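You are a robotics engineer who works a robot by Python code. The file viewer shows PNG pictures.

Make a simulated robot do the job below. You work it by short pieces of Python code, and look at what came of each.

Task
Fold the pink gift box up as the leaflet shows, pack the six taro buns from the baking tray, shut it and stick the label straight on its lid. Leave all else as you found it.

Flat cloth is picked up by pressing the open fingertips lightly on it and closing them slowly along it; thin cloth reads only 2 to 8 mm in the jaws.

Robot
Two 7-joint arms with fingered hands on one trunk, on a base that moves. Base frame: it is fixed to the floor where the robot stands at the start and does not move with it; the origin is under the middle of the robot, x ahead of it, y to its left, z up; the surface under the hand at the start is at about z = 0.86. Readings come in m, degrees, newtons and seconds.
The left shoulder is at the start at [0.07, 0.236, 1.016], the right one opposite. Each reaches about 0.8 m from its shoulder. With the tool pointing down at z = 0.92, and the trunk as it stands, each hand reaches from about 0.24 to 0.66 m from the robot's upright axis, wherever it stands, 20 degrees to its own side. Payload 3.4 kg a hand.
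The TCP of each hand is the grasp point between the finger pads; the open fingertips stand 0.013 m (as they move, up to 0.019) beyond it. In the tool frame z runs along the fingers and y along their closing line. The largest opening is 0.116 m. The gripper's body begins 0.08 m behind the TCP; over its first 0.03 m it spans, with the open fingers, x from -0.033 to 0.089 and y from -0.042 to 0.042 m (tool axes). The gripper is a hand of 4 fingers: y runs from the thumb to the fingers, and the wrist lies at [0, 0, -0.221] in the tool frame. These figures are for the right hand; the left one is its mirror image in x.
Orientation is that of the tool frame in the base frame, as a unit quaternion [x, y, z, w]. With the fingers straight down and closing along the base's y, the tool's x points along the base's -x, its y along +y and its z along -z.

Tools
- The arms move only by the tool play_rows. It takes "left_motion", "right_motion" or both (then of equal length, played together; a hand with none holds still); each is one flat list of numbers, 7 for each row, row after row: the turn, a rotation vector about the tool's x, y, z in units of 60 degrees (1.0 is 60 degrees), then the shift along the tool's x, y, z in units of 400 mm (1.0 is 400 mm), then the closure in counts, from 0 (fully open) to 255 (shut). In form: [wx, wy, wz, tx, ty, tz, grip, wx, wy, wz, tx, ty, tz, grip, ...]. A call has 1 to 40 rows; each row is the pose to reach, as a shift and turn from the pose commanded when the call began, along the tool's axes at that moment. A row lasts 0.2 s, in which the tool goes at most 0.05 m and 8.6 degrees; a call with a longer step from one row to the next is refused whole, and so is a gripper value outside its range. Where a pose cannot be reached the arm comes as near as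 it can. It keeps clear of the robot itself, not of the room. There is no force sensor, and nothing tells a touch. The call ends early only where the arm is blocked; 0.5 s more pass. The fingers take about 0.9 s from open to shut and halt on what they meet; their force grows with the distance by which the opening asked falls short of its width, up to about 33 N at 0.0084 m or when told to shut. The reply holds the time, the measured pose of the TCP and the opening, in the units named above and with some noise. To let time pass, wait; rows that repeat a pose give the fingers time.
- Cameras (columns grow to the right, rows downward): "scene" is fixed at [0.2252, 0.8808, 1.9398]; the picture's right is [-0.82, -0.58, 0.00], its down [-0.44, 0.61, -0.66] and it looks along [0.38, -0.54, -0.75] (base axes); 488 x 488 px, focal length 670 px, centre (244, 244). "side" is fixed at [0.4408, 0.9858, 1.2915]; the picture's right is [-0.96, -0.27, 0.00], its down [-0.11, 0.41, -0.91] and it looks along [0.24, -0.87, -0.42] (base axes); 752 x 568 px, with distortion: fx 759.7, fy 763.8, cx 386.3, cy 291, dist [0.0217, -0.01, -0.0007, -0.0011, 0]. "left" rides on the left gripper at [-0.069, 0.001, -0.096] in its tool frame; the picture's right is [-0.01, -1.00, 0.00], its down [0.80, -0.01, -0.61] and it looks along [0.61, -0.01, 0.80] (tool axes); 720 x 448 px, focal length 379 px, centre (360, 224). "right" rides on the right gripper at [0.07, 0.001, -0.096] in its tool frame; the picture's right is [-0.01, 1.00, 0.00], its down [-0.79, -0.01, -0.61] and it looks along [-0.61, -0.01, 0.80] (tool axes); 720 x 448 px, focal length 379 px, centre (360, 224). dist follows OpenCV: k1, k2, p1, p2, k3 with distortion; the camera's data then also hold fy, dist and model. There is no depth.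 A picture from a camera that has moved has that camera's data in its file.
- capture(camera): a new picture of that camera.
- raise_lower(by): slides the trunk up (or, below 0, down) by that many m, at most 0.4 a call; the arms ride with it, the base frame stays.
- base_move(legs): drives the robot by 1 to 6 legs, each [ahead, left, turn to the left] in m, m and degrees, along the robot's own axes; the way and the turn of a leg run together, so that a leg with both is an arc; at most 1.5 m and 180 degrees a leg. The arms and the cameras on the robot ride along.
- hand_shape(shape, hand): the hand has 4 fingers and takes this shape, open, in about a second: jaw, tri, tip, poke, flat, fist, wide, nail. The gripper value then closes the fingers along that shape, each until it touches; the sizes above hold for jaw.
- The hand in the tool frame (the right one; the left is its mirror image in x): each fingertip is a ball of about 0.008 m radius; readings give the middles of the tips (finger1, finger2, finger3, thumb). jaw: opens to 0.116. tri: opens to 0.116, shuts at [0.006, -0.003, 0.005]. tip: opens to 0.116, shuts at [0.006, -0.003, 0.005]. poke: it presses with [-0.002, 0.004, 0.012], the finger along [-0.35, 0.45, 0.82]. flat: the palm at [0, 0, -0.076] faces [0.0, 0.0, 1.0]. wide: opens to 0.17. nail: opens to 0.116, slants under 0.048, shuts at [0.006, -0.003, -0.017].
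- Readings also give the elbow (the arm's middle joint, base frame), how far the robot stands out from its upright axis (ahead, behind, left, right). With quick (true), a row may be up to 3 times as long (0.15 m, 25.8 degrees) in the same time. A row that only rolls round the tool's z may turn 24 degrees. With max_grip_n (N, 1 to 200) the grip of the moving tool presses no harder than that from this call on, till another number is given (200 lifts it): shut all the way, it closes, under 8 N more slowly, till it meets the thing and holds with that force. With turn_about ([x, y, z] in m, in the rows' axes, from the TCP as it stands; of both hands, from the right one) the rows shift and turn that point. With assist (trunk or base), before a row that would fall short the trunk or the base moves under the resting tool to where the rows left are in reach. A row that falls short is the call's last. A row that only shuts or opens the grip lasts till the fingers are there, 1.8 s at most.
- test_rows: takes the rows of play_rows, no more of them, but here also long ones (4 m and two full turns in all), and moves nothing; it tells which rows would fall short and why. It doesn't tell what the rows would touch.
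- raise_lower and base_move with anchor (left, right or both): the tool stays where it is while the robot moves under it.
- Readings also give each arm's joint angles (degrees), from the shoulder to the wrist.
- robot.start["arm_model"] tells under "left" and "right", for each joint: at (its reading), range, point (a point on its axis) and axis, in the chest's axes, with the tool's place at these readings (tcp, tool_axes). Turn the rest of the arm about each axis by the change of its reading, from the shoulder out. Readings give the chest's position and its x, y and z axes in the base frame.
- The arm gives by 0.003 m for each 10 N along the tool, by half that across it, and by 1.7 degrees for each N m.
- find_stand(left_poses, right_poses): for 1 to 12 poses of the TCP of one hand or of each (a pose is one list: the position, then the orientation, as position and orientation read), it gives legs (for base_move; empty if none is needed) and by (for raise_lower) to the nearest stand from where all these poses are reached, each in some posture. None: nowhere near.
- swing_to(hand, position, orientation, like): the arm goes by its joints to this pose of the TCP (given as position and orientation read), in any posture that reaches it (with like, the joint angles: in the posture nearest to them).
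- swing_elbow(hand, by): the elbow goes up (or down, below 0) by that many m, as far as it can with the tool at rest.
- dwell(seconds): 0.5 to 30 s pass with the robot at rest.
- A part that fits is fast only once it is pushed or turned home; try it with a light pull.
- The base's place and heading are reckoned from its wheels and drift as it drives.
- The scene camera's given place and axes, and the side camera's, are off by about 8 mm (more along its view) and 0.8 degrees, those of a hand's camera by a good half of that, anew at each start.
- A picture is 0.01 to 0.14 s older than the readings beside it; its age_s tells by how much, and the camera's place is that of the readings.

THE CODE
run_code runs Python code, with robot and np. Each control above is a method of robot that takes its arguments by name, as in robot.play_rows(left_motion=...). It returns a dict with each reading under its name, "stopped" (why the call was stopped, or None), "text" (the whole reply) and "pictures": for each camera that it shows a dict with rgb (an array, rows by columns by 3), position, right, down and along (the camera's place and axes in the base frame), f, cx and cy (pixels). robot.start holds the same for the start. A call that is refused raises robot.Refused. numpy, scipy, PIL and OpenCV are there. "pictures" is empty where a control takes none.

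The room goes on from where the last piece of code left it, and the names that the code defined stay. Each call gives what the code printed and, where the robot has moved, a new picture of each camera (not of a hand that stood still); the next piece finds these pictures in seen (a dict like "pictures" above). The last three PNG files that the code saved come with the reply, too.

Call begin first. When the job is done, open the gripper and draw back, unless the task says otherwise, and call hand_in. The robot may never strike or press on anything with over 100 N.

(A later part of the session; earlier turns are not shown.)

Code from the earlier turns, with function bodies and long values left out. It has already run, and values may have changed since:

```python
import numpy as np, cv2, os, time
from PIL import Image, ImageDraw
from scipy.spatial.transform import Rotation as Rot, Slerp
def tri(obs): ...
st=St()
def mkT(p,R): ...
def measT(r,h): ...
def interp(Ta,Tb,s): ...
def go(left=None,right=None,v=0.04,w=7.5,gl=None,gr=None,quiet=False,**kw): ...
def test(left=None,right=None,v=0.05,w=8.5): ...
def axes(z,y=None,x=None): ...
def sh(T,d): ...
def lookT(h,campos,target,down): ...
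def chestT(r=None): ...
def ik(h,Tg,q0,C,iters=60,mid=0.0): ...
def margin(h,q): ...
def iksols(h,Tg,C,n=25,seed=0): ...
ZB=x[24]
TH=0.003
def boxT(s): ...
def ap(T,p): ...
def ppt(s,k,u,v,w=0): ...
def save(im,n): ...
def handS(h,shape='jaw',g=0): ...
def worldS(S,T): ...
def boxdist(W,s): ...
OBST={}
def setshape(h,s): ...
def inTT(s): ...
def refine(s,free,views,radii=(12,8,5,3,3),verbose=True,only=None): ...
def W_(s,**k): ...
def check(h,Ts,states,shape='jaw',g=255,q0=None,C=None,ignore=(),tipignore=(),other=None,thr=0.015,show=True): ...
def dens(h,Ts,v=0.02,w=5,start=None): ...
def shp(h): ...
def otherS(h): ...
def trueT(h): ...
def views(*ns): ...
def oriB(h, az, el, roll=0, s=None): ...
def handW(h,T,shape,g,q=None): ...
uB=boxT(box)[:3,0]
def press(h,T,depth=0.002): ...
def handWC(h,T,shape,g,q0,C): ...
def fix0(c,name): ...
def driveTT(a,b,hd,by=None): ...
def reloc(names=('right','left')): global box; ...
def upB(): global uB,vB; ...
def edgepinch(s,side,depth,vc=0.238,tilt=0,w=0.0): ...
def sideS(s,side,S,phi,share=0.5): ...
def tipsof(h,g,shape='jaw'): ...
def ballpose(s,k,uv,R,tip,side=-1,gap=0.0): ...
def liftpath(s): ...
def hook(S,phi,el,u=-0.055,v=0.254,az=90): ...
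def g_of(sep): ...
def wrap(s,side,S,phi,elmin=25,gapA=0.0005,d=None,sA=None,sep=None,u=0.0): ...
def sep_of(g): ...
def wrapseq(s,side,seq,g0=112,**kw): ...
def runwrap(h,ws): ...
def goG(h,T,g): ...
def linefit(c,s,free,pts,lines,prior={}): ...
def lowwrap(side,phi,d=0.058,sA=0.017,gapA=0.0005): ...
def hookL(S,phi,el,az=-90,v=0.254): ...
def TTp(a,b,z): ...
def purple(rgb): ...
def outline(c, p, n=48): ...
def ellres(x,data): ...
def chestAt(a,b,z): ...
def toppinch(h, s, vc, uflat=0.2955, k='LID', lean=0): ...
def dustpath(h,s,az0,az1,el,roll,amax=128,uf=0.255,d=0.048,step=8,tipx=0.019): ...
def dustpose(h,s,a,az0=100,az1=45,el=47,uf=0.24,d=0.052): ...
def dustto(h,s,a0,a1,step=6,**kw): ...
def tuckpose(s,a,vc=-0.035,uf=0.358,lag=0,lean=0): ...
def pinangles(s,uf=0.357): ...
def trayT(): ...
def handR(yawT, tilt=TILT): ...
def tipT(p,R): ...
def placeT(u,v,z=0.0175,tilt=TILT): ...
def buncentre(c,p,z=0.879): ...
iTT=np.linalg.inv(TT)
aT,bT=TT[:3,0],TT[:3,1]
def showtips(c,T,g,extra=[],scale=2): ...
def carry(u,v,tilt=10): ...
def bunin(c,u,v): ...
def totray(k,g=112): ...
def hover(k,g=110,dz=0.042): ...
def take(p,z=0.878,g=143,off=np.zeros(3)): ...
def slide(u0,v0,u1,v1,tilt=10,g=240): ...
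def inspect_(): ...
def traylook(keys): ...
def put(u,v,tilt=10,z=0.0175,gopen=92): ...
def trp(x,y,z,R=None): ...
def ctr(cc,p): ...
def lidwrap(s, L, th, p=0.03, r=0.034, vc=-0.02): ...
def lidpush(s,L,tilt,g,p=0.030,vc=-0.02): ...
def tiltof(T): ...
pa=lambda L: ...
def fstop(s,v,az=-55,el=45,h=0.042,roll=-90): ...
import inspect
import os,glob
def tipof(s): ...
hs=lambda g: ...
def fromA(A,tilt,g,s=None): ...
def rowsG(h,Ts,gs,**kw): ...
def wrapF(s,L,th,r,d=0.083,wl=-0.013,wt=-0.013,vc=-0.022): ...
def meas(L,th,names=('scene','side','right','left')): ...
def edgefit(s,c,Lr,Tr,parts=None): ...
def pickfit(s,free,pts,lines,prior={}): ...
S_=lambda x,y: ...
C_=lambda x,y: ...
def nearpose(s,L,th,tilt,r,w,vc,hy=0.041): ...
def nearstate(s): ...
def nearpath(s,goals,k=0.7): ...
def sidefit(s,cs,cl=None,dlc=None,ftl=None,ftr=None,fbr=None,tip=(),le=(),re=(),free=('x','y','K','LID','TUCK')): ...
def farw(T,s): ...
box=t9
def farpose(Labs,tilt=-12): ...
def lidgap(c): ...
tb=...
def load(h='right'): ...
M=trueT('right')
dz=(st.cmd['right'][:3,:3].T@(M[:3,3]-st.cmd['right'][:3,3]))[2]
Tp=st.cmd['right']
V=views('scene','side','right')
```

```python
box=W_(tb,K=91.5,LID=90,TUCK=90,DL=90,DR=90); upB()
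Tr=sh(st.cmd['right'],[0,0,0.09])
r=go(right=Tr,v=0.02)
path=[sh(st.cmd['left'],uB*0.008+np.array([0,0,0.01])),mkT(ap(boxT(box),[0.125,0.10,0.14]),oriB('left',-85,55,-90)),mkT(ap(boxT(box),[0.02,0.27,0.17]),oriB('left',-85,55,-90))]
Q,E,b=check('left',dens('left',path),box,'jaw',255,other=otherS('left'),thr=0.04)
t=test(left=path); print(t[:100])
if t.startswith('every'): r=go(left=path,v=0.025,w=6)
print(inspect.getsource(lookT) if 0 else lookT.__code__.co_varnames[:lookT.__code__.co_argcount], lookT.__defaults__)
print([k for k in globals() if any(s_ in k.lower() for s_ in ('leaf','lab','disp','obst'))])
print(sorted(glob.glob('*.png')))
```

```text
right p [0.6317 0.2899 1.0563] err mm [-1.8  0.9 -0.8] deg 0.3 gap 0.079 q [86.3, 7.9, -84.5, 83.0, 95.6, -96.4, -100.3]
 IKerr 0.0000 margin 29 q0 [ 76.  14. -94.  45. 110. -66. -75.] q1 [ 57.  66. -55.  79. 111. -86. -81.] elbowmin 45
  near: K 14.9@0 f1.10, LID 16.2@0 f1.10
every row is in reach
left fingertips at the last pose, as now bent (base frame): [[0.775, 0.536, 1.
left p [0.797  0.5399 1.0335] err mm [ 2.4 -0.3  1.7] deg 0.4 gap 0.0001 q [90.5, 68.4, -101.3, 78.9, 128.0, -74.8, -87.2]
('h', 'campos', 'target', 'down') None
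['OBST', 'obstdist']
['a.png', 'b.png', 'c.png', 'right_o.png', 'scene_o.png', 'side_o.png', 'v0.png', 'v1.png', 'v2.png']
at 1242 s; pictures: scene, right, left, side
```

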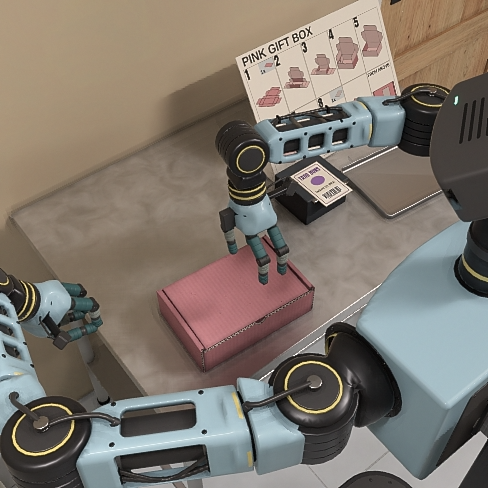

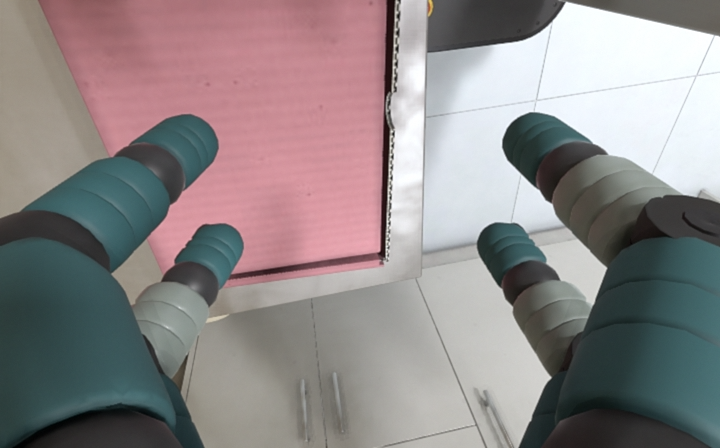

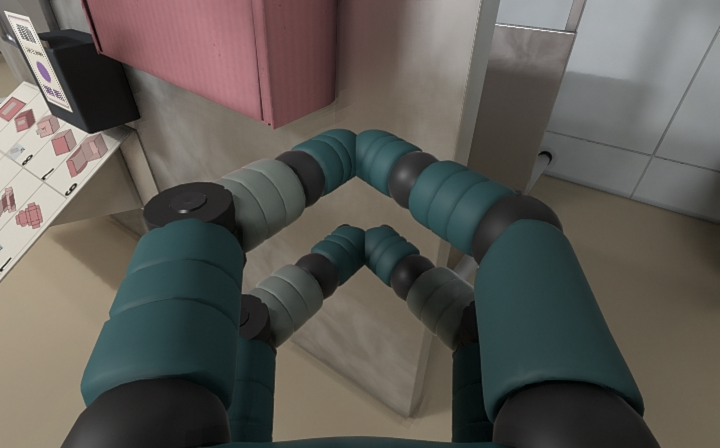

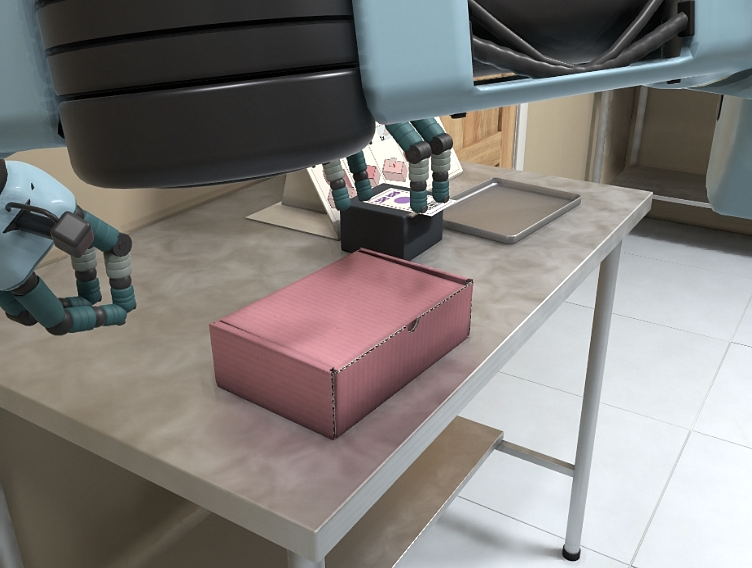

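```python
print(OBST.keys() if hasattr(OBST,'keys') else OBST)
Tl=lookT('right',TTp(0.15,-0.85,1.04),TTp(0.38,-0.90,0.93),np.array([0,0,1.]))
print(np.round(iTT@Tl,3))
Tm=interp(st.cmd['right'],Tl,0.5); Tm[2,3]=1.08
Q,E,b=check('right',dens('right',[Tm,Tl]),box,'wide',0,other=otherS('right'),thr=0.06)
print(test(right=[Tm,Tl])[:200])
```

```text
dict_keys(['table', 'disp', 'leaflet', 'wall', 'leg', 'label', 'tray'])
[[-0.864  0.213  0.457  0.245]
 [ 0.188  0.977 -0.101 -0.871]
 [-0.468 -0.002 -0.884  0.99 ]
 [ 0.     0.     0.     1.   ]]
 IKerr 0.0000 margin 23 q0 [  89.   12.  -89.   85.   98.  -92. -100.] q1 [ 61.  67. -64.  60.  80. -56. -87.] elbowmin 60
  near: leaflet 56.4@33 f2.13
every row is in reach
right fingertips at the last pose, as now bent (base frame): [[0.617, -0.3, 0.976], [0.646, -0.316, 0.995], [0.601, -0.399, 0.994], [0.572, -0.383, 0.977]]
at 1242 s; pictures: scene, side
```

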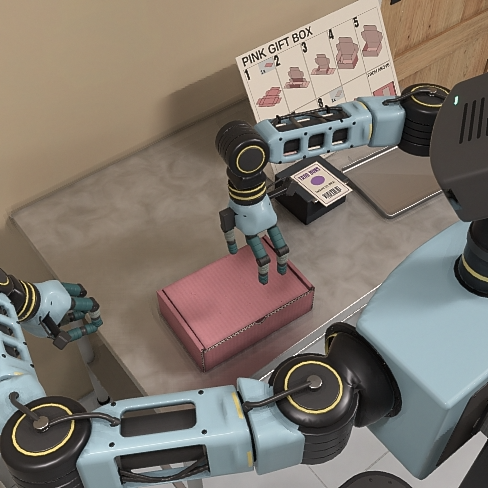

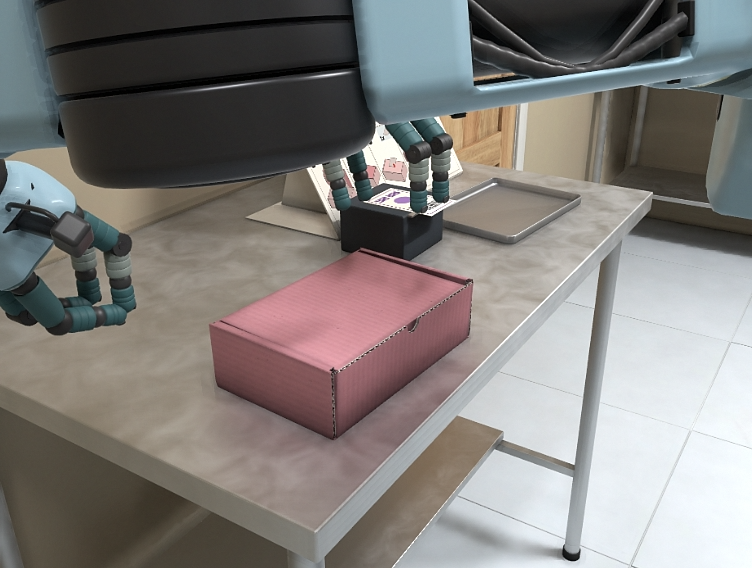

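```python
setshape('right','wide')
r=go(right=[Tm,Tl],v=0.035,w=7)
V=views('right','scene','side')
cL=V[0]
save(cv2.resize(cL['rgb'][::-1,::-1],None,fx=2,fy=2,interpolation=cv2.INTER_CUBIC),'a.png')
```

```text
right p [ 0.6053 -0.3496  0.9898] err mm [-4.7 -0.1 -0.1] deg 0.3 gap 0.1696 q [66.2, 69.3, -73.9, 61.6, 83.7, -52.8, -86.2]
at 1249 s; pictures: scene, right, side, a.png
```

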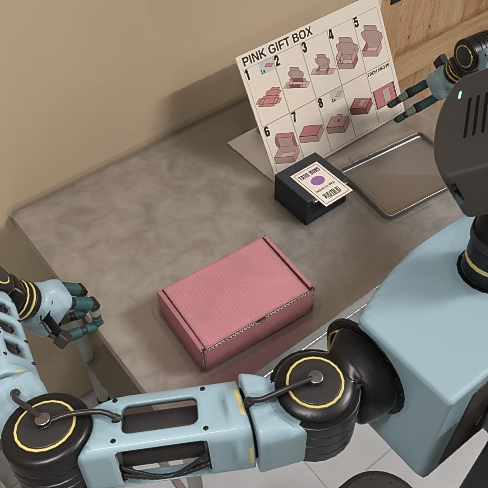

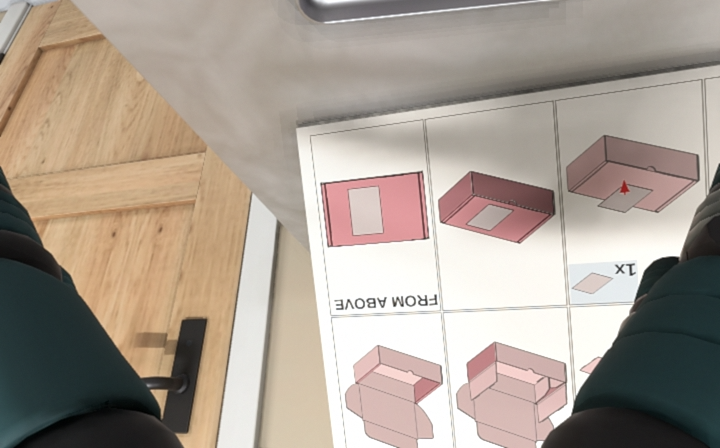

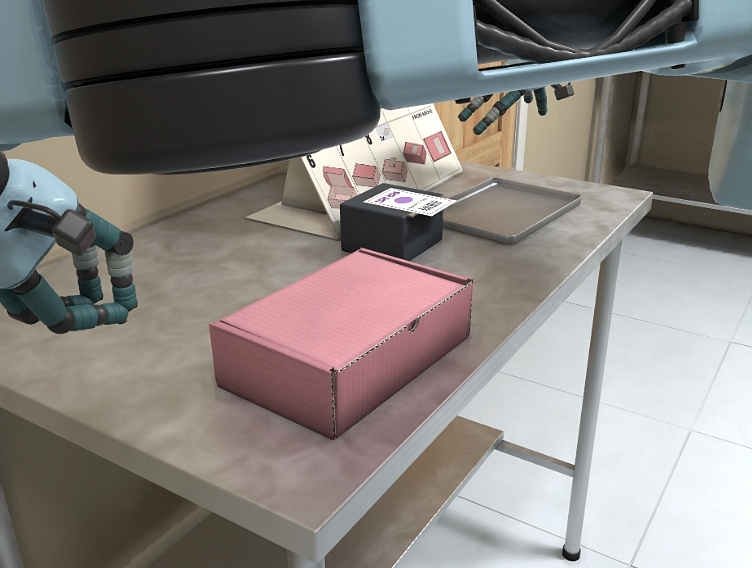

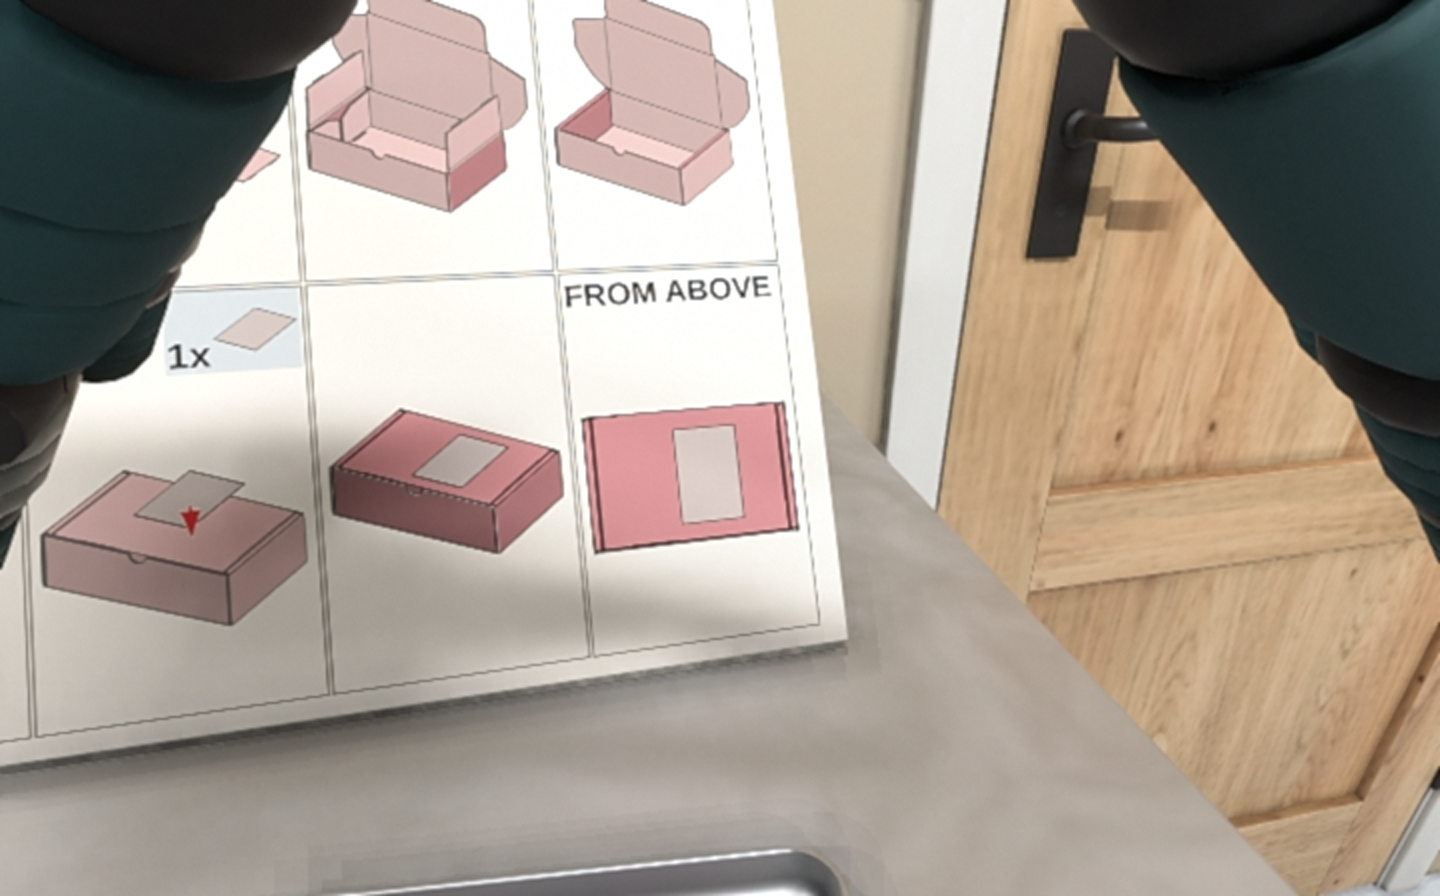

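```python
im=cL['rgb'][::-1,::-1]
Image.fromarray(np.ascontiguousarray(im[190:290,280:410])).resize((1300,1000),Image.BICUBIC).save('a.png')
Image.fromarray(np.ascontiguousarray(im[195:285,160:290])).resize((1300,900),Image.BICUBIC).save('b.png')
```

```text
at 1249 s; pictures: a.png, b.png
```

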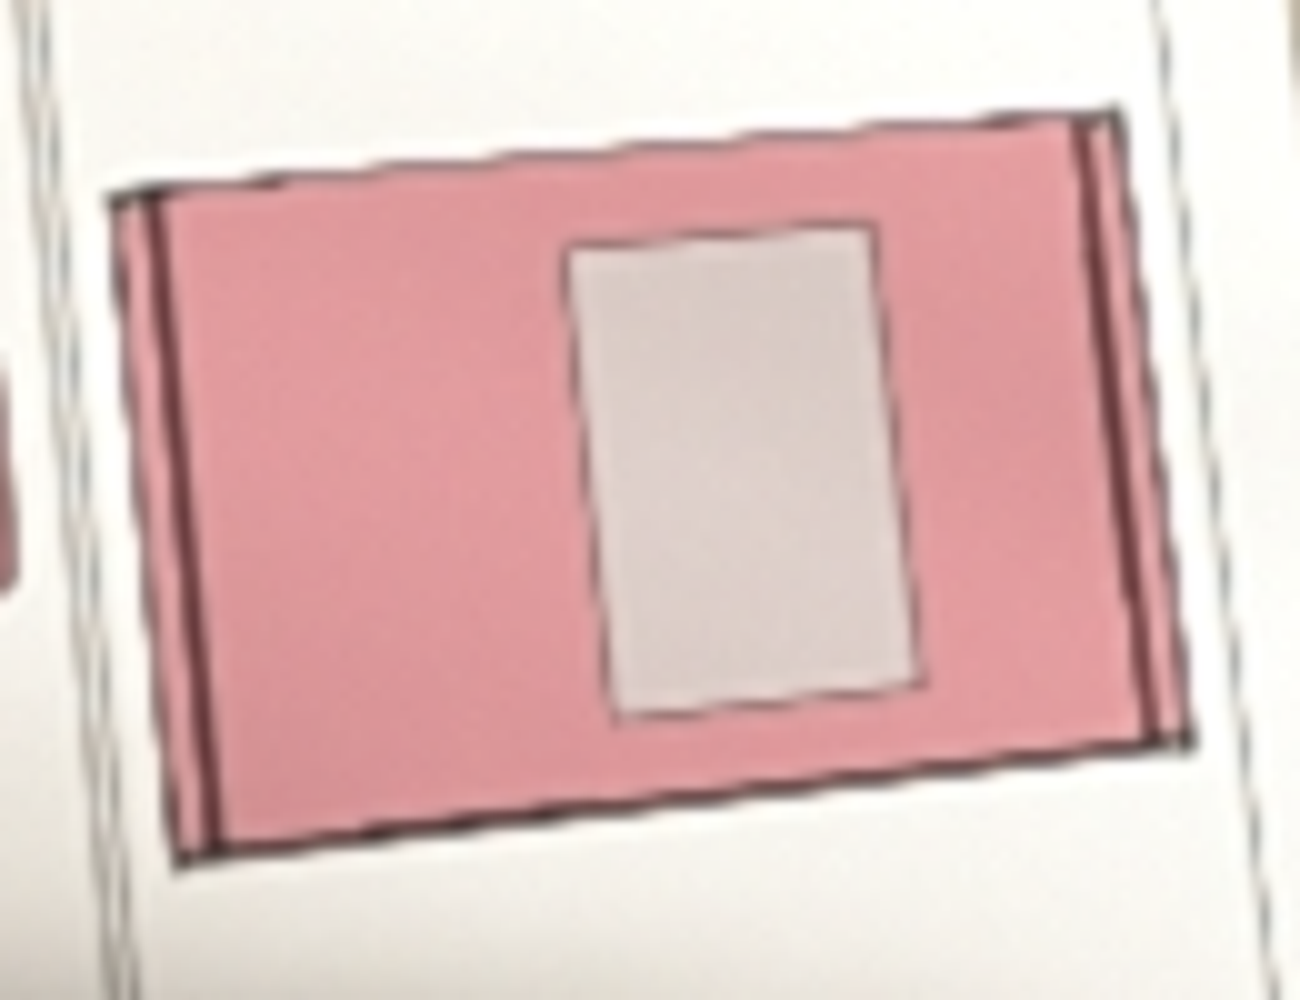

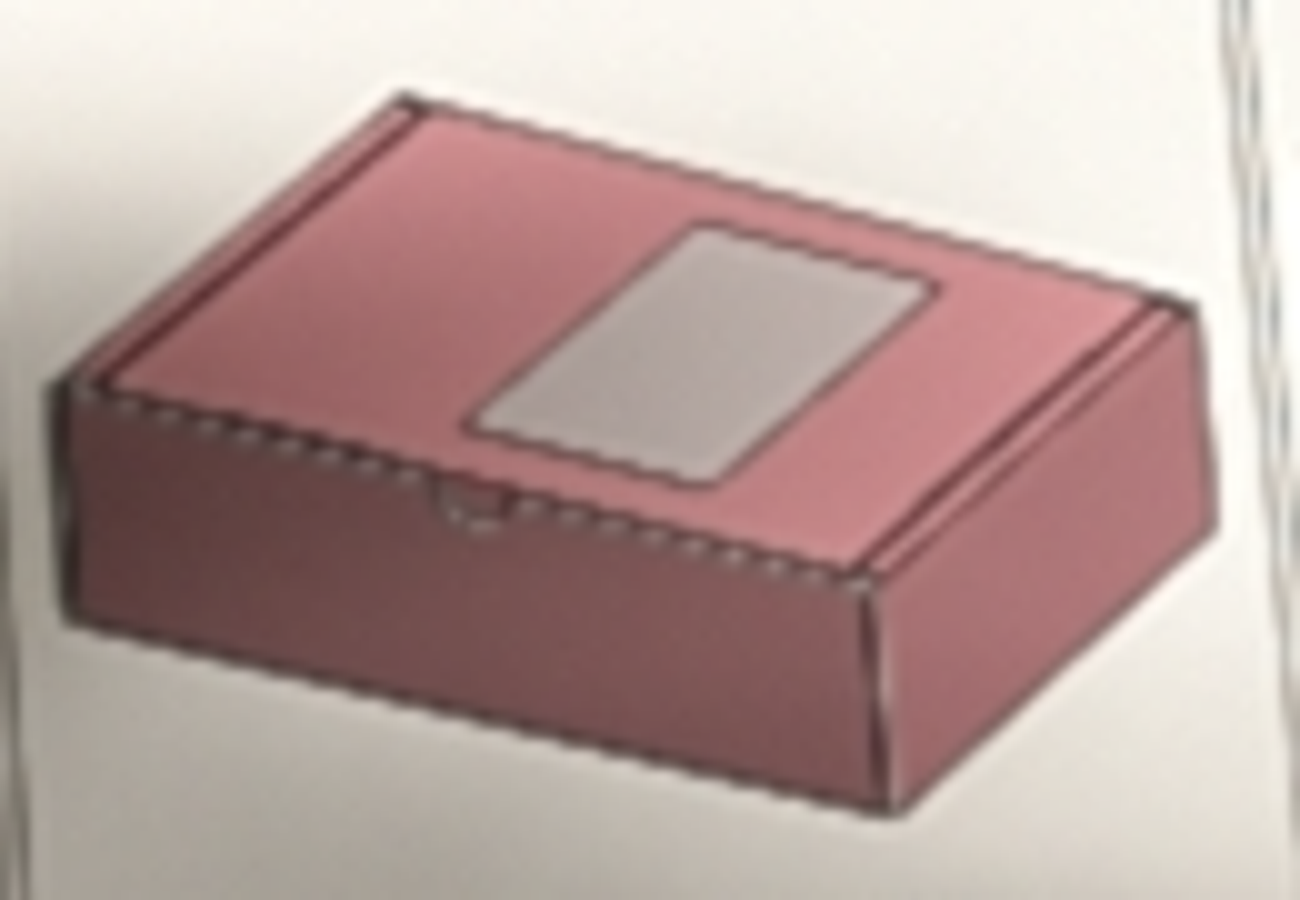

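```python
H=cv2.getPerspectiveTransform(np.float32([(112,195),(1118,108),(1194,745),(177,866)]),np.float32([(0.081,0.1245),(0.081,-0.1245),(-0.081,-0.1245),(-0.081,0.1245)]))
P=cv2.perspectiveTransform(np.float32([[(567,247),(873,225),(924,683),(616,720)]]),H)[0]; print(np.round(P,4),P.mean(0))
Tl2=lookT('right',TTp(0.09,-0.545,1.07),TTp(0.235,-0.545,0.936),np.array([0,0,1.]))
print(np.round(iTT@Tl2,3))
Tm=interp(st.cmd['right'],Tl2,0.5); Tm[2,3]+=0.03; Tm[:3,3]-=aT*0.03
Q,E,b=check('right',dens('right',[Tm,Tl2]),box,'wide',0,other=otherS('right'),thr=0.08)
t=test(right=[Tm,Tl2]); print(t[:100])
if t.startswith('every') and b['label'][0]>0.025:
    r=go(right=[Tm,Tl2],v=0.035,w=7)
    V=views('right','scene','side'); cA=V[0]
    save(cv2.resize(cA['rgb'][::-1,::-1],None,fx=2,fy=2,interpolation=cv2.INTER_CUBIC),'a.png')
```

```text
[[ 0.0584  0.0173]
 [ 0.0569 -0.0588]
 [-0.058  -0.0586]
 [-0.0584  0.0177]] [-0.0002811  -0.02061322]
[[-0.984  0.     0.177  0.167]
 [-0.     1.    -0.002 -0.545]
 [-0.177 -0.002 -0.984  0.993]
 [ 0.     0.     0.     1.   ]]
 IKerr 0.0000 margin 34 q0 [ 65.  70. -72.  67.  81. -55. -82.] q1 [ 69.  57. -77. 105.  70. -81. -44.] elbowmin 67
  near: label 62.1@14 f1.13, leaflet 64.8@0 f2.13, disp 69.0@16 f2.13
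every row is in reach
right fingertips at the last pose, as now bent (base frame): [[0.631, 0.082, 1
right p [ 0.6252 -0.0138  0.9921] err mm [-2.   1.3 -0.6] deg 0.3 gap 0.1696 q [68.7, 57.6, -76.7, 105.5, 70.1, -81.5, -43.2]
at 1253 s; pictures: scene, right, side, a.png
```

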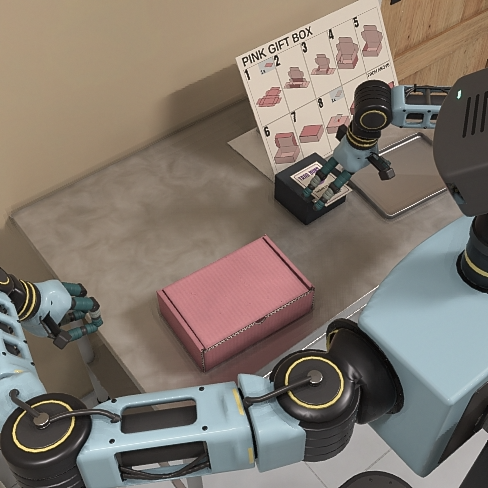

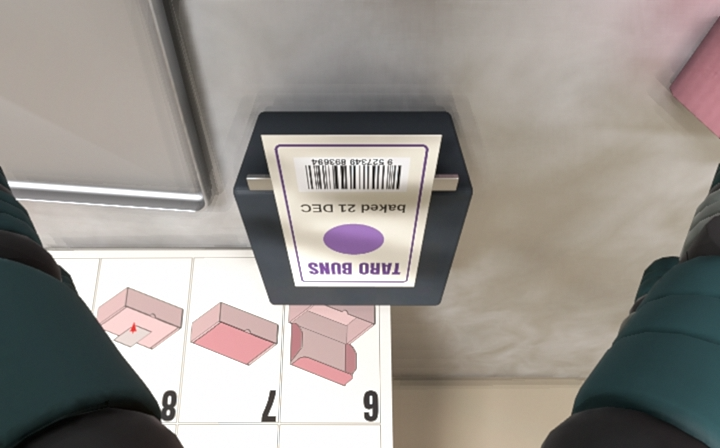

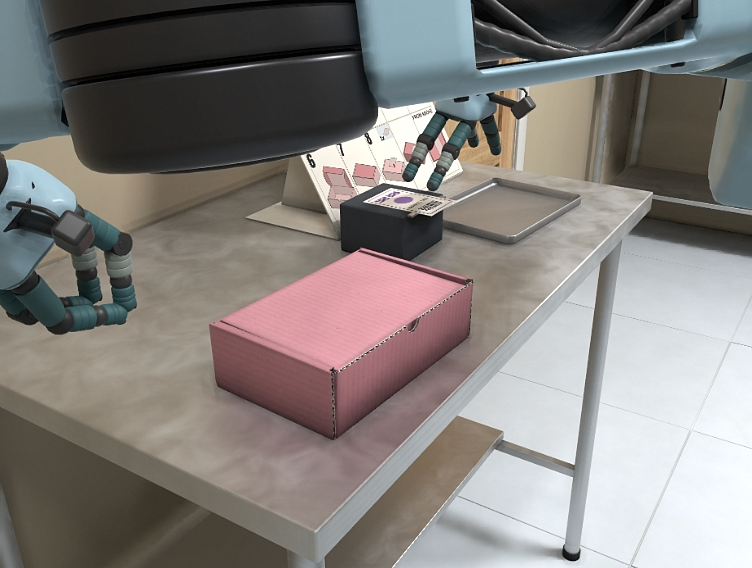

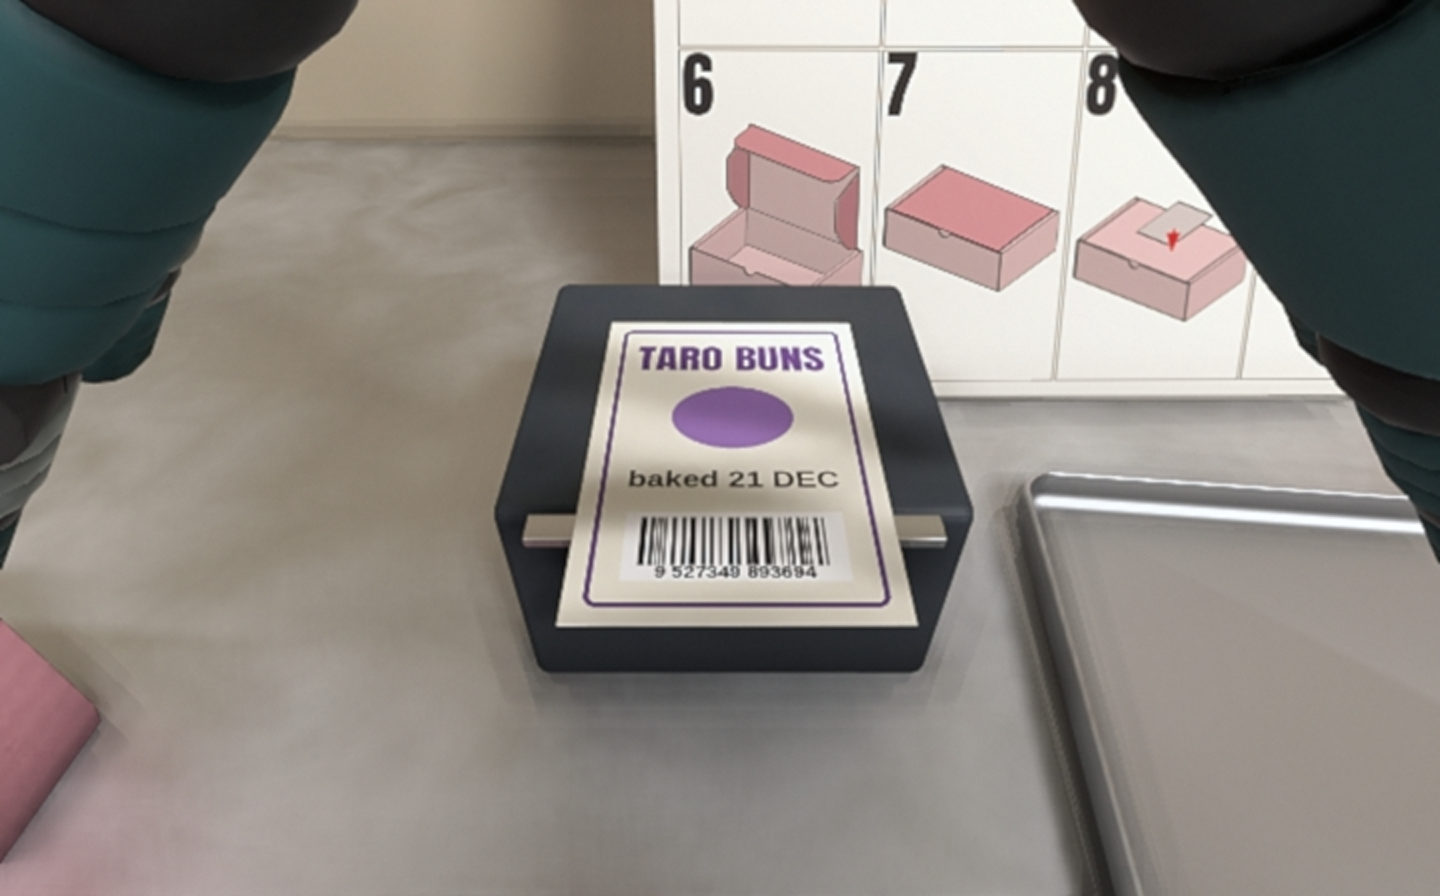

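```python
Tl3=lookT('right',TTp(0.09,-0.44,1.03),TTp(0.225,-0.545,0.936),np.array([0,0,1.]))
Q,E,b=check('right',dens('right',[Tl3]),box,'wide',0,other=otherS('right'),thr=0.05)
t=test(right=[Tl3]); print(t[:100])
Tl3=lookT('right',TTp(0.06,-0.65,1.03),TTp(0.225,-0.545,0.936),np.array([0,0,1.]))
Q,E,b=check('right',dens('right',[Tl3]),box,'wide',0,other=otherS('right'),thr=0.05)
t=test(right=[Tl3]); print(t[:100])
if t.startswith('every') and min(b[k][0] for k in ('label','disp','tray'))>0.02:
    r=go(right=[Tl3],v=0.03,w=7)
    V=views('right','scene','side'); cB=V[0]
    save(cv2.resize(cB['rgb'][::-1,::-1],None,fx=2,fy=2,interpolation=cv2.INTER_CUBIC),'a.png')
    save(cv2.resize(V[2]['rgb'][170:270,330:470],None,fx=8,fy=8,interpolation=cv2.INTER_CUBIC),'b.png')
```

```text
IKerr 0.0000 margin 26 q0 [ 69.  57. -78. 106.  68. -81. -37.] q1 [ 74.  45. -90. 109.  52. -89.  14.] elbowmin 106
  near: 
every row is in reach
right fingertips at the last pose, as now bent (base frame): [[0.698, 0.106, 0
 IKerr 0.0000 margin 29 q0 [ 68.  60. -77. 107.  70. -78. -48.] q1 [ 54.  81. -71. 115.  77. -50. -89.] elbowmin 107
  near: 
every row is in reach
right fingertips at the last pose, as now bent (base frame): [[0.537, 0.026, 0
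right p [ 0.586  -0.0591  0.9774] err mm [-1.5 -0.3 -1.4] deg 0.3 gap 0.1697 q [58.8, 82.0, -76.4, 115.6, 77.2, -49.2, -88.0]
at 1255 s; pictures: scene, right, side, a.png, b.png
```

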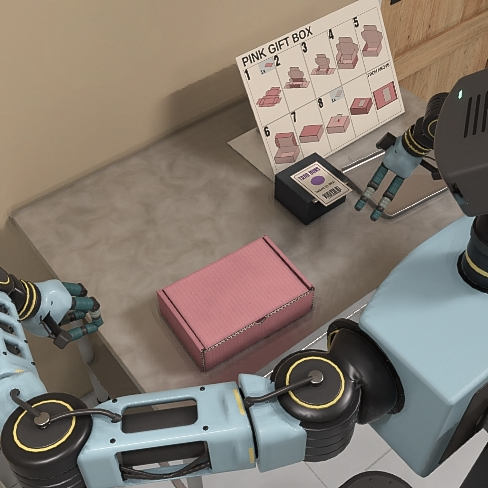

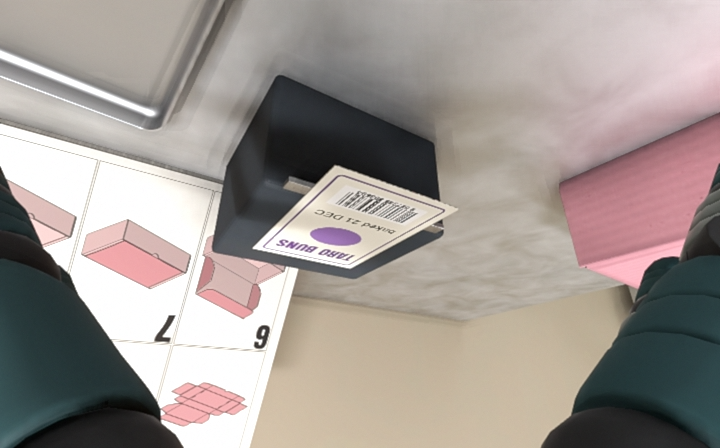

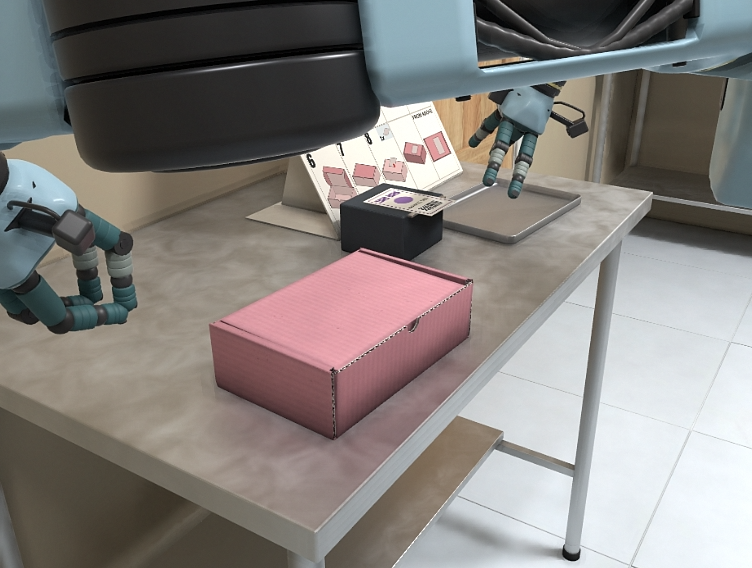

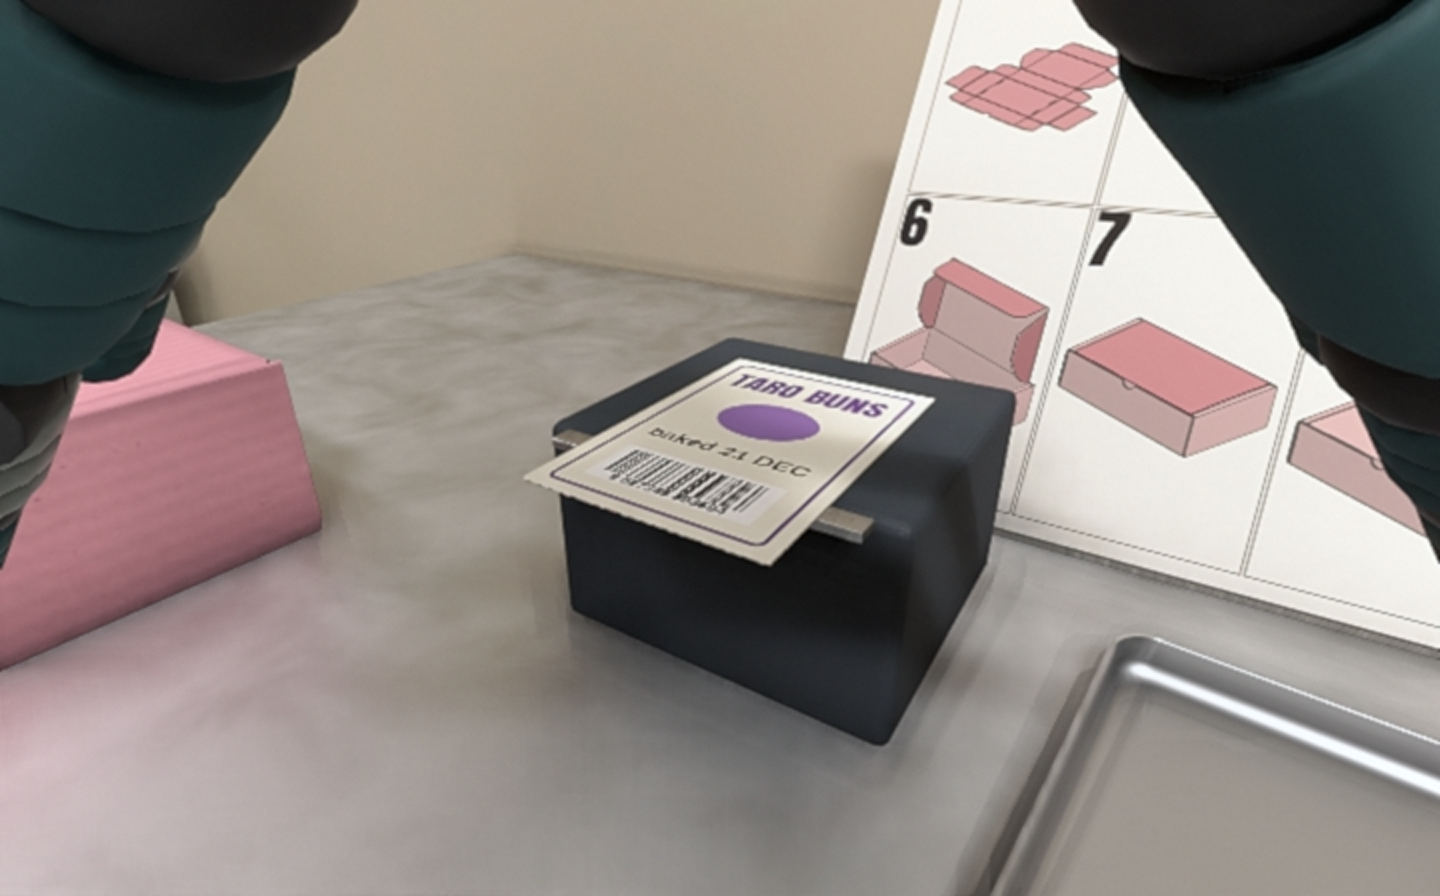

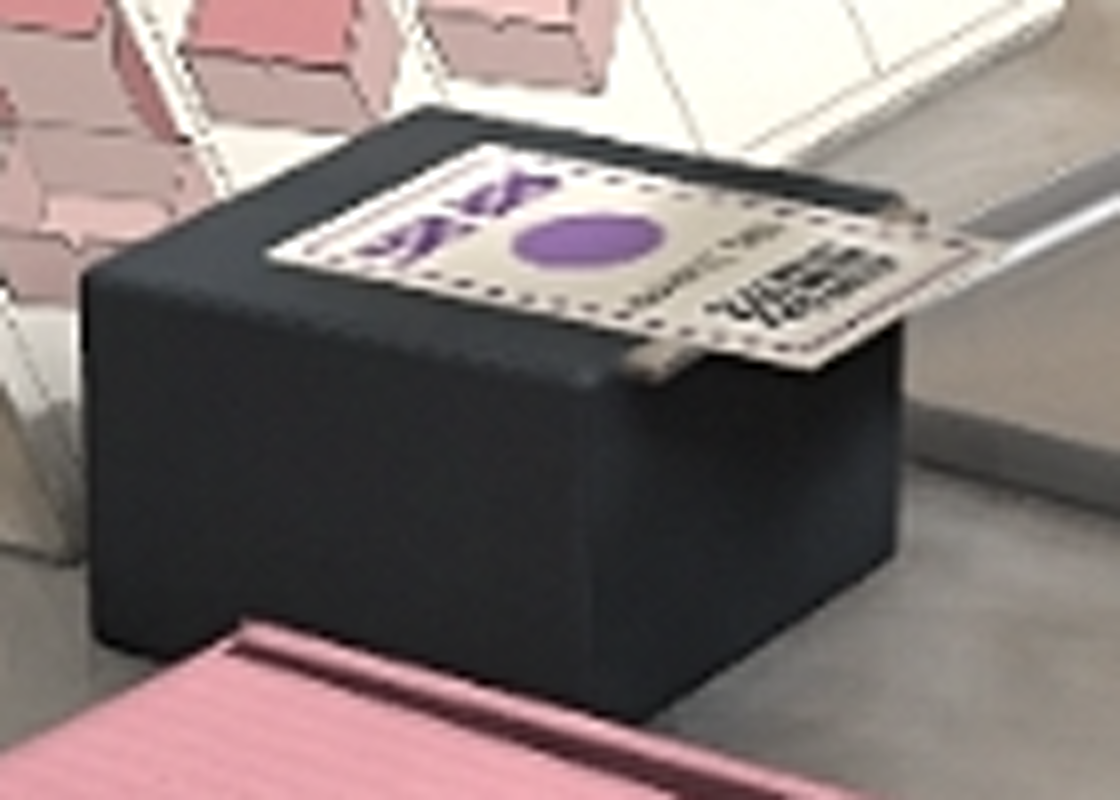

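```python
UF=lambda x,y:(720-x/2,448-y/2)
A_={'FL':(556,626),'FR':(917,626),'BR':(850,324),'BL':(611,323),'sL':(522,543),'sR':(947,543)}
B_={'FL':(524,479),'FR':(771,565),'BR':(935,398),'BL':(740,359),'sL':(553,441),'sR':(863,538)}
Sd={'FL':(812,373),'FR':(1012,244),'BR':(485,143),'BL':(264,258)}
LP={}
for k in A_:
    p,e=tri([(cA,*UF(*A_[k])),(cB,*UF(*B_[k]))]); LP[k]=p; s_=''
    if k in Sd:
        p2,e2=tri([(cA,*UF(*A_[k])),(cB,*UF(*B_[k])),(V[2],330+Sd[k][0]/8,170+Sd[k][1]/8)]); s_=str(np.round(ap(iTT,p2),4))+str(np.round(np.array(e2)*1000,1))
    print(k,np.round(ap(iTT,p),4),np.round(np.array(e)*1000,1),s_)
print(np.linalg.norm(LP['FL']-LP['FR']),np.linalg.norm(LP['BL']-LP['BR']),np.linalg.norm(LP['FL']-LP['BL']),np.linalg.norm(LP['FR']-LP['BR']))
print(np.round(ap(iTT,chestT()[:3,3]),3))
print(np.round(handS('right','jaw',255)[:14],4)); print(np.round(handS('right','jaw',215)[:14],4))
```

```text
FL [ 0.1809 -0.5109  0.935 ] [1.1 1.1] [ 0.1816 -0.5102  0.9334][0.7 1.7 1. ]
FR [ 0.1796 -0.5868  0.9366] [0.8 0.8] [ 0.1813 -0.5864  0.9345][1.2 1.3 0.8]
BR [ 0.2912 -0.5868  0.9373] [0.5 0.5] [ 0.295  -0.5865  0.9348][1.1 1.4 1. ]
BL [ 0.2943 -0.5106  0.9354] [0.5 0.5] [ 0.2956 -0.51    0.934 ][0.2 1.2 1.1]
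sL [ 0.2046 -0.499   0.9337] [0.9 0.9] 
sR [ 0.2031 -0.5985  0.935 ] [0.5 0.5] 
0.07587239803913788 0.07630203120840477 0.11338716730827683 0.11159174813456299
[-0.329 -0.286  1.282]
[[ 0.019   0.025  -0.081   0.011 ]
 [ 0.019   0.0267 -0.0728  0.0109]
 [ 0.019   0.0283 -0.0647  0.0108]
 [ 0.019   0.03   -0.0565  0.0107]
 [ 0.019   0.0316 -0.0483  0.0107]
 [ 0.019   0.0333 -0.0402  0.0106]
 [ 0.019   0.0349 -0.032   0.0102]
 [ 0.019   0.0307 -0.0269  0.0099]
 [ 0.019   0.0265 -0.0217  0.0096]
 [ 0.019   0.0223 -0.0166  0.0093]
 [ 0.019   0.0181 -0.0114  0.0089]
 [ 0.019   0.0139 -0.0063  0.0086]
 [ 0.019   0.0097 -0.0011  0.0083]
 [ 0.019   0.0055  0.004   0.008 ]]
[[ 0.019   0.025  -0.081   0.011 ]
 [ 0.019   0.0279 -0.0732  0.0109]
 [ 0.019   0.0308 -0.0654  0.0108]
 [ 0.019   0.0336 -0.0575  0.0107]
 [ 0.019   0.0365 -0.0497  0.0107]
 [ 0.019   0.0394 -0.0419  0.0106]
 [ 0.019   0.0423 -0.0341  0.0102]
 [ 0.019   0.0387 -0.0285  0.0099]
 [ 0.019   0.0351 -0.0229  0.0096]
 [ 0.019   0.0315 -0.0173  0.0093]
 [ 0.019   0.0279 -0.0118  0.0089]
 [ 0.019   0.0243 -0.0062  0.0086]
 [ 0.019   0.0207 -0.0006  0.0083]
 [ 0.019   0.0171  0.005   0.008 ]]
at 1255 s; pictures: none, as the robot has not moved
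```

```python
box=refine(box,['x','y','yaw'],[V[1],V[2],cA,cB],(5,4,3,3),only=['F','SL','SR','base']); upB(); iB=np.linalg.inv(boxT(box)); print(inTT(box))
LAB=np.array([0.181,-0.5483,0.9345]); DP=0.009
def graspT(cs=-1,back_=0.0): 
    R=axes(aT,x=bT*cs); return tipT(TTp(LAB[0]+DP-back_,LAB[1],LAB[2]),R)
def placeL(th,cs=-1,h=0.0,u=0.058,v=-0.0206,s=None):
    s=s or box; B_=boxT(s); t=np.radians(th); z=B_[:3,:3]@np.array([np.cos(t),0,-np.sin(t)]); R=axes(z,x=B_[:3,1]*cs)
    far=ppt(s,'LID',0.151+0.0775-u,v,-TH-0.0005-h); return tipT(far-z*(0.115-DP),R)
print(np.round(ap(iB,ppt(box,'LID',0.151+0.0775-0.058,0,-TH)),4),np.round(ap(iB,ppt(box,'LID',0.3055,0,-TH)),4))
for th in (12,14,16,18,20,22):
    d=boxdist(worldS(handS('right','jaw',255),placeL(th)),box); d2=boxdist(worldS(handS('right','jaw',235),placeL(th)),box); print(th,{k:(round(v[0]*1000,1),v[1]) for k,v in d.items() if v[0]<0.015},round(d2['F'][0]*1000,1))
for (a,b_,z) in [(-0.329,-0.286,1.28),(-0.329,-0.286,1.16),(-0.45,-0.286,1.2),(-0.48,-0.25,1.2)]:
    C=chestAt(a,b_,z)
    for cs in (-1,1):
        for nm,T in (('grasp',graspT(cs)),('pre',graspT(cs,0.05)),('place',placeL(18,cs))):
            so=iksols('right',T,C,n=10); print((a,b_,z),cs,nm,[(np.round(q).astype(int).tolist(),round(margin('right',q))) for q in so[:2]])
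```

```text
refine x=0.6768(0.2) y=0.2967(0.3) yaw=-20.6(0.1) | n 368 med 0.71
[ 0.1273 -0.2319]
[0.0579 0.     0.0712] [-0.0771  0.      0.0676]
12 {'F': (-9.8, 7), 'LID': (-3.9, 22), 'TUCK': (-3.5, 21)} -8.4
14 {'F': (-5.6, 7), 'LID': (-0.1, 7), 'TUCK': (0.4, 7)} -8.0
16 {'F': (-1.3, 6), 'LID': (4.0, 21), 'TUCK': (4.9, 21)} -4.6
18 {'F': (2.8, 6), 'LID': (8.4, 7), 'TUCK': (9.3, 6)} 0.1
20 {'F': (7.4, 6), 'LID': (12.9, 6), 'TUCK': (13.6, 6)} 5.0
22 {'F': (12.2, 6)} 9.5
(-0.329, -0.286, 1.28) -1 grasp [([40, 56, -98, 100, -63, -69, -48], 44), ([-10, 38, -31, 100, -90, -36, -57], 44)]
(-0.329, -0.286, 1.28) -1 pre [([35, 60, -99, 107, -67, -74, -49], 37), ([-14, 48, -38, 107, -88, -47, -56], 37)]
(-0.329, -0.286, 1.28) -1 place [([10, 6, -75, 104, -59, -84, -103], 29), ([-12, -4, -57, 104, -77, -63, -111], 19)]
(-0.329, -0.286, 1.28) 1 grasp [([-17, 26, -17, 100, 75, 23, -54], 44), ([-14, 32, -24, 100, -96, -30, 123], 44)]
(-0.329, -0.286, 1.28) 1 pre [([-29, 17, -7, 107, 50, 18, -37], 37), ([-27, 28, -15, 107, 71, 27, -51], 37)]
(-0.329, -0.286, 1.28) 1 place [([-14, -5, -56, 104, -78, -62, 68], 18), ([-17, -7, -54, 104, 100, 59, -112], 16)]
(-0.329, -0.286, 1.16) -1 grasp [([50, 70, -95, 124, -51, -66, -62], 20), ([0, 61, -39, 124, -56, -49, -76], 20)]
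(-0.329, -0.286, 1.16) -1 pre [([-32, -9, 8, 132, -127, 16, -55], 12), ([47, 76, -99, 132, -56, -71, -61], 12)]
(-0.329, -0.286, 1.16) -1 place [([15, 0, -73, 119, -55, -96, -122], 19), ([-6, -9, -63, 119, -69, -77, -132], 14)]
(-0.329, -0.286, 1.16) 1 grasp [([-13, 49, -23, 124, -57, -39, 94], 20), ([-13, 49, -22, 124, 123, 38, -87], 20)]
(-0.329, -0.286, 1.16) 1 pre [([-32, -6, 6, 132, 45, -13, -46], 12), ([-28, 50, -16, 132, 116, 40, -82], 12)]
(-0.329, -0.286, 1.16) 1 place [([-9, -10, -61, 119, 109, 74, -133], 13), ([-10, -11, -61, 119, -71, -73, 47], 12)]
(-0.45, -0.286, 1.2) -1 grasp [([53, 52, -90, 93, -50, -52, -55], 51), ([10, 31, -27, 93, -61, -24, -86], 51)]
(-0.45, -0.286, 1.2) -1 pre [([51, 58, -93, 104, -51, -59, -56], 40), ([3, 41, -31, 104, -62, -32, -80], 40)]
(-0.45, -0.286, 1.2) -1 place [([19, -4, -56, 99, -49, -75, -120], 19), ([8, -12, -48, 99, 123, 65, 53], 11)]
(-0.45, -0.286, 1.2) 1 grasp [([15, 38, -36, 93, -61, -30, 101], 51), ([3, 8, -3, 93, -17, -7, 25], 31)]
(-0.45, -0.286, 1.2) 1 pre [([-2, 32, -21, 104, 118, 24, -89], 40), ([4, 42, -32, 104, -62, -33, 100], 40)]
(-0.45, -0.286, 1.2) 1 place [([13, -8, -52, 99, -53, -70, 56], 15), ([12, -9, -51, 99, 126, 69, -125], 14)]
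(-0.48, -0.25, 1.2) -1 grasp [([54, 51, -89, 84, -53, -46, -49], 58), ([13, 25, -17, 84, -63, -12, -89], 48)]
(-0.48, -0.25, 1.2) -1 pre [([53, 59, -92, 97, -53, -52, -50], 47), ([2, 31, -17, 97, -62, -17, -88], 47)]
(-0.48, -0.25, 1.2) -1 place [([21, 1, -52, 100, -43, -71, -121], 24), ([10, -10, -42, 100, 128, 61, 49], 13)]
(-0.48, -0.25, 1.2) 1 grasp [([20, 38, -35, 84, -65, -24, 109], 60), ([10, 12, -3, 84, -1, -4, 13], 35)]
(-0.48, -0.25, 1.2) 1 pre [([8, 41, -29, 97, -63, -26, 104], 47), ([-1, 12, 0, 97, 6, -6, 6], 35)]
(-0.48, -0.25, 1.2) 1 place [([14, -5, -46, 100, -48, -66, 53], 18), ([14, -5, -45, 100, 131, 65, -128], 18)]
at 1255 s; pictures: none, as the robot has not moved
```

```python
Tup=sh(st.cmd['right'],np.array([0,0,0.07])-aT*0.02)
Tpre=sh(graspT(-1,0.07),[0,0,0.07])
C=chestT(); q1,e=ik('right',Tpre,[40,60,-99,107,-67,-74,-49],C,mid=0.2); print(np.round(q1),e)
# cartesian alternative
Tmid=mkT(TTp(0.11,-0.58,1.04),axes(aT*0.5+np.array([0,0,-0.85]),x=-bT))
P=dens('right',[Tup,Tmid,Tpre]); Q,E,b=check('right',P,box,'jaw',200,other=otherS('right'),thr=0.06); print(np.round(Q[::3]).astype(int))
print(test(right=[Tup,Tmid,Tpre,graspT(-1,0.05),graspT(-1),sh(graspT(-1,0.02),[0,0,0.06]),sh(placeL(10),[0,0,0.06]),placeL(20)]))
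```

```text
[ 28.  71. -88. 125. -66. -72. -58.] 2.5137710524095706e-05
 IKerr 0.0011 margin 1 q0 [ 59.  83. -73. 117.  79. -52. -88.] q1 [ 12.  70. -71. 125. -68. -67. -60.] elbowmin 117
  near: label 50.2@0 f3.13
[[  59   83  -73  117   79  -52  -88]
 [  60   88  -66  123   85  -58  -88]
 [  58   86  -64  125   78  -61  -96]
 [  57   85  -63  128   72  -64 -104]
 [  56   84  -63  131   65  -66 -112]
 [  55   84  -64  134   58  -67 -121]
 [  49   87  -67  141   37  -59 -113]
 [  37   88  -71  143    2  -55  -92]
 [  25   83  -73  139  -33  -59  -75]
 [  15   73  -72  129  -61  -65  -63]]
every row is in reach
right fingertips at the last pose, as now bent (base frame): [[0.575, 0.293, 0.887], [0.589, 0.328, 0.888], [0.649, 0.306, 1.065], [0.636, 0.271, 1.065]]
at 1255 s; pictures: scene, side
```

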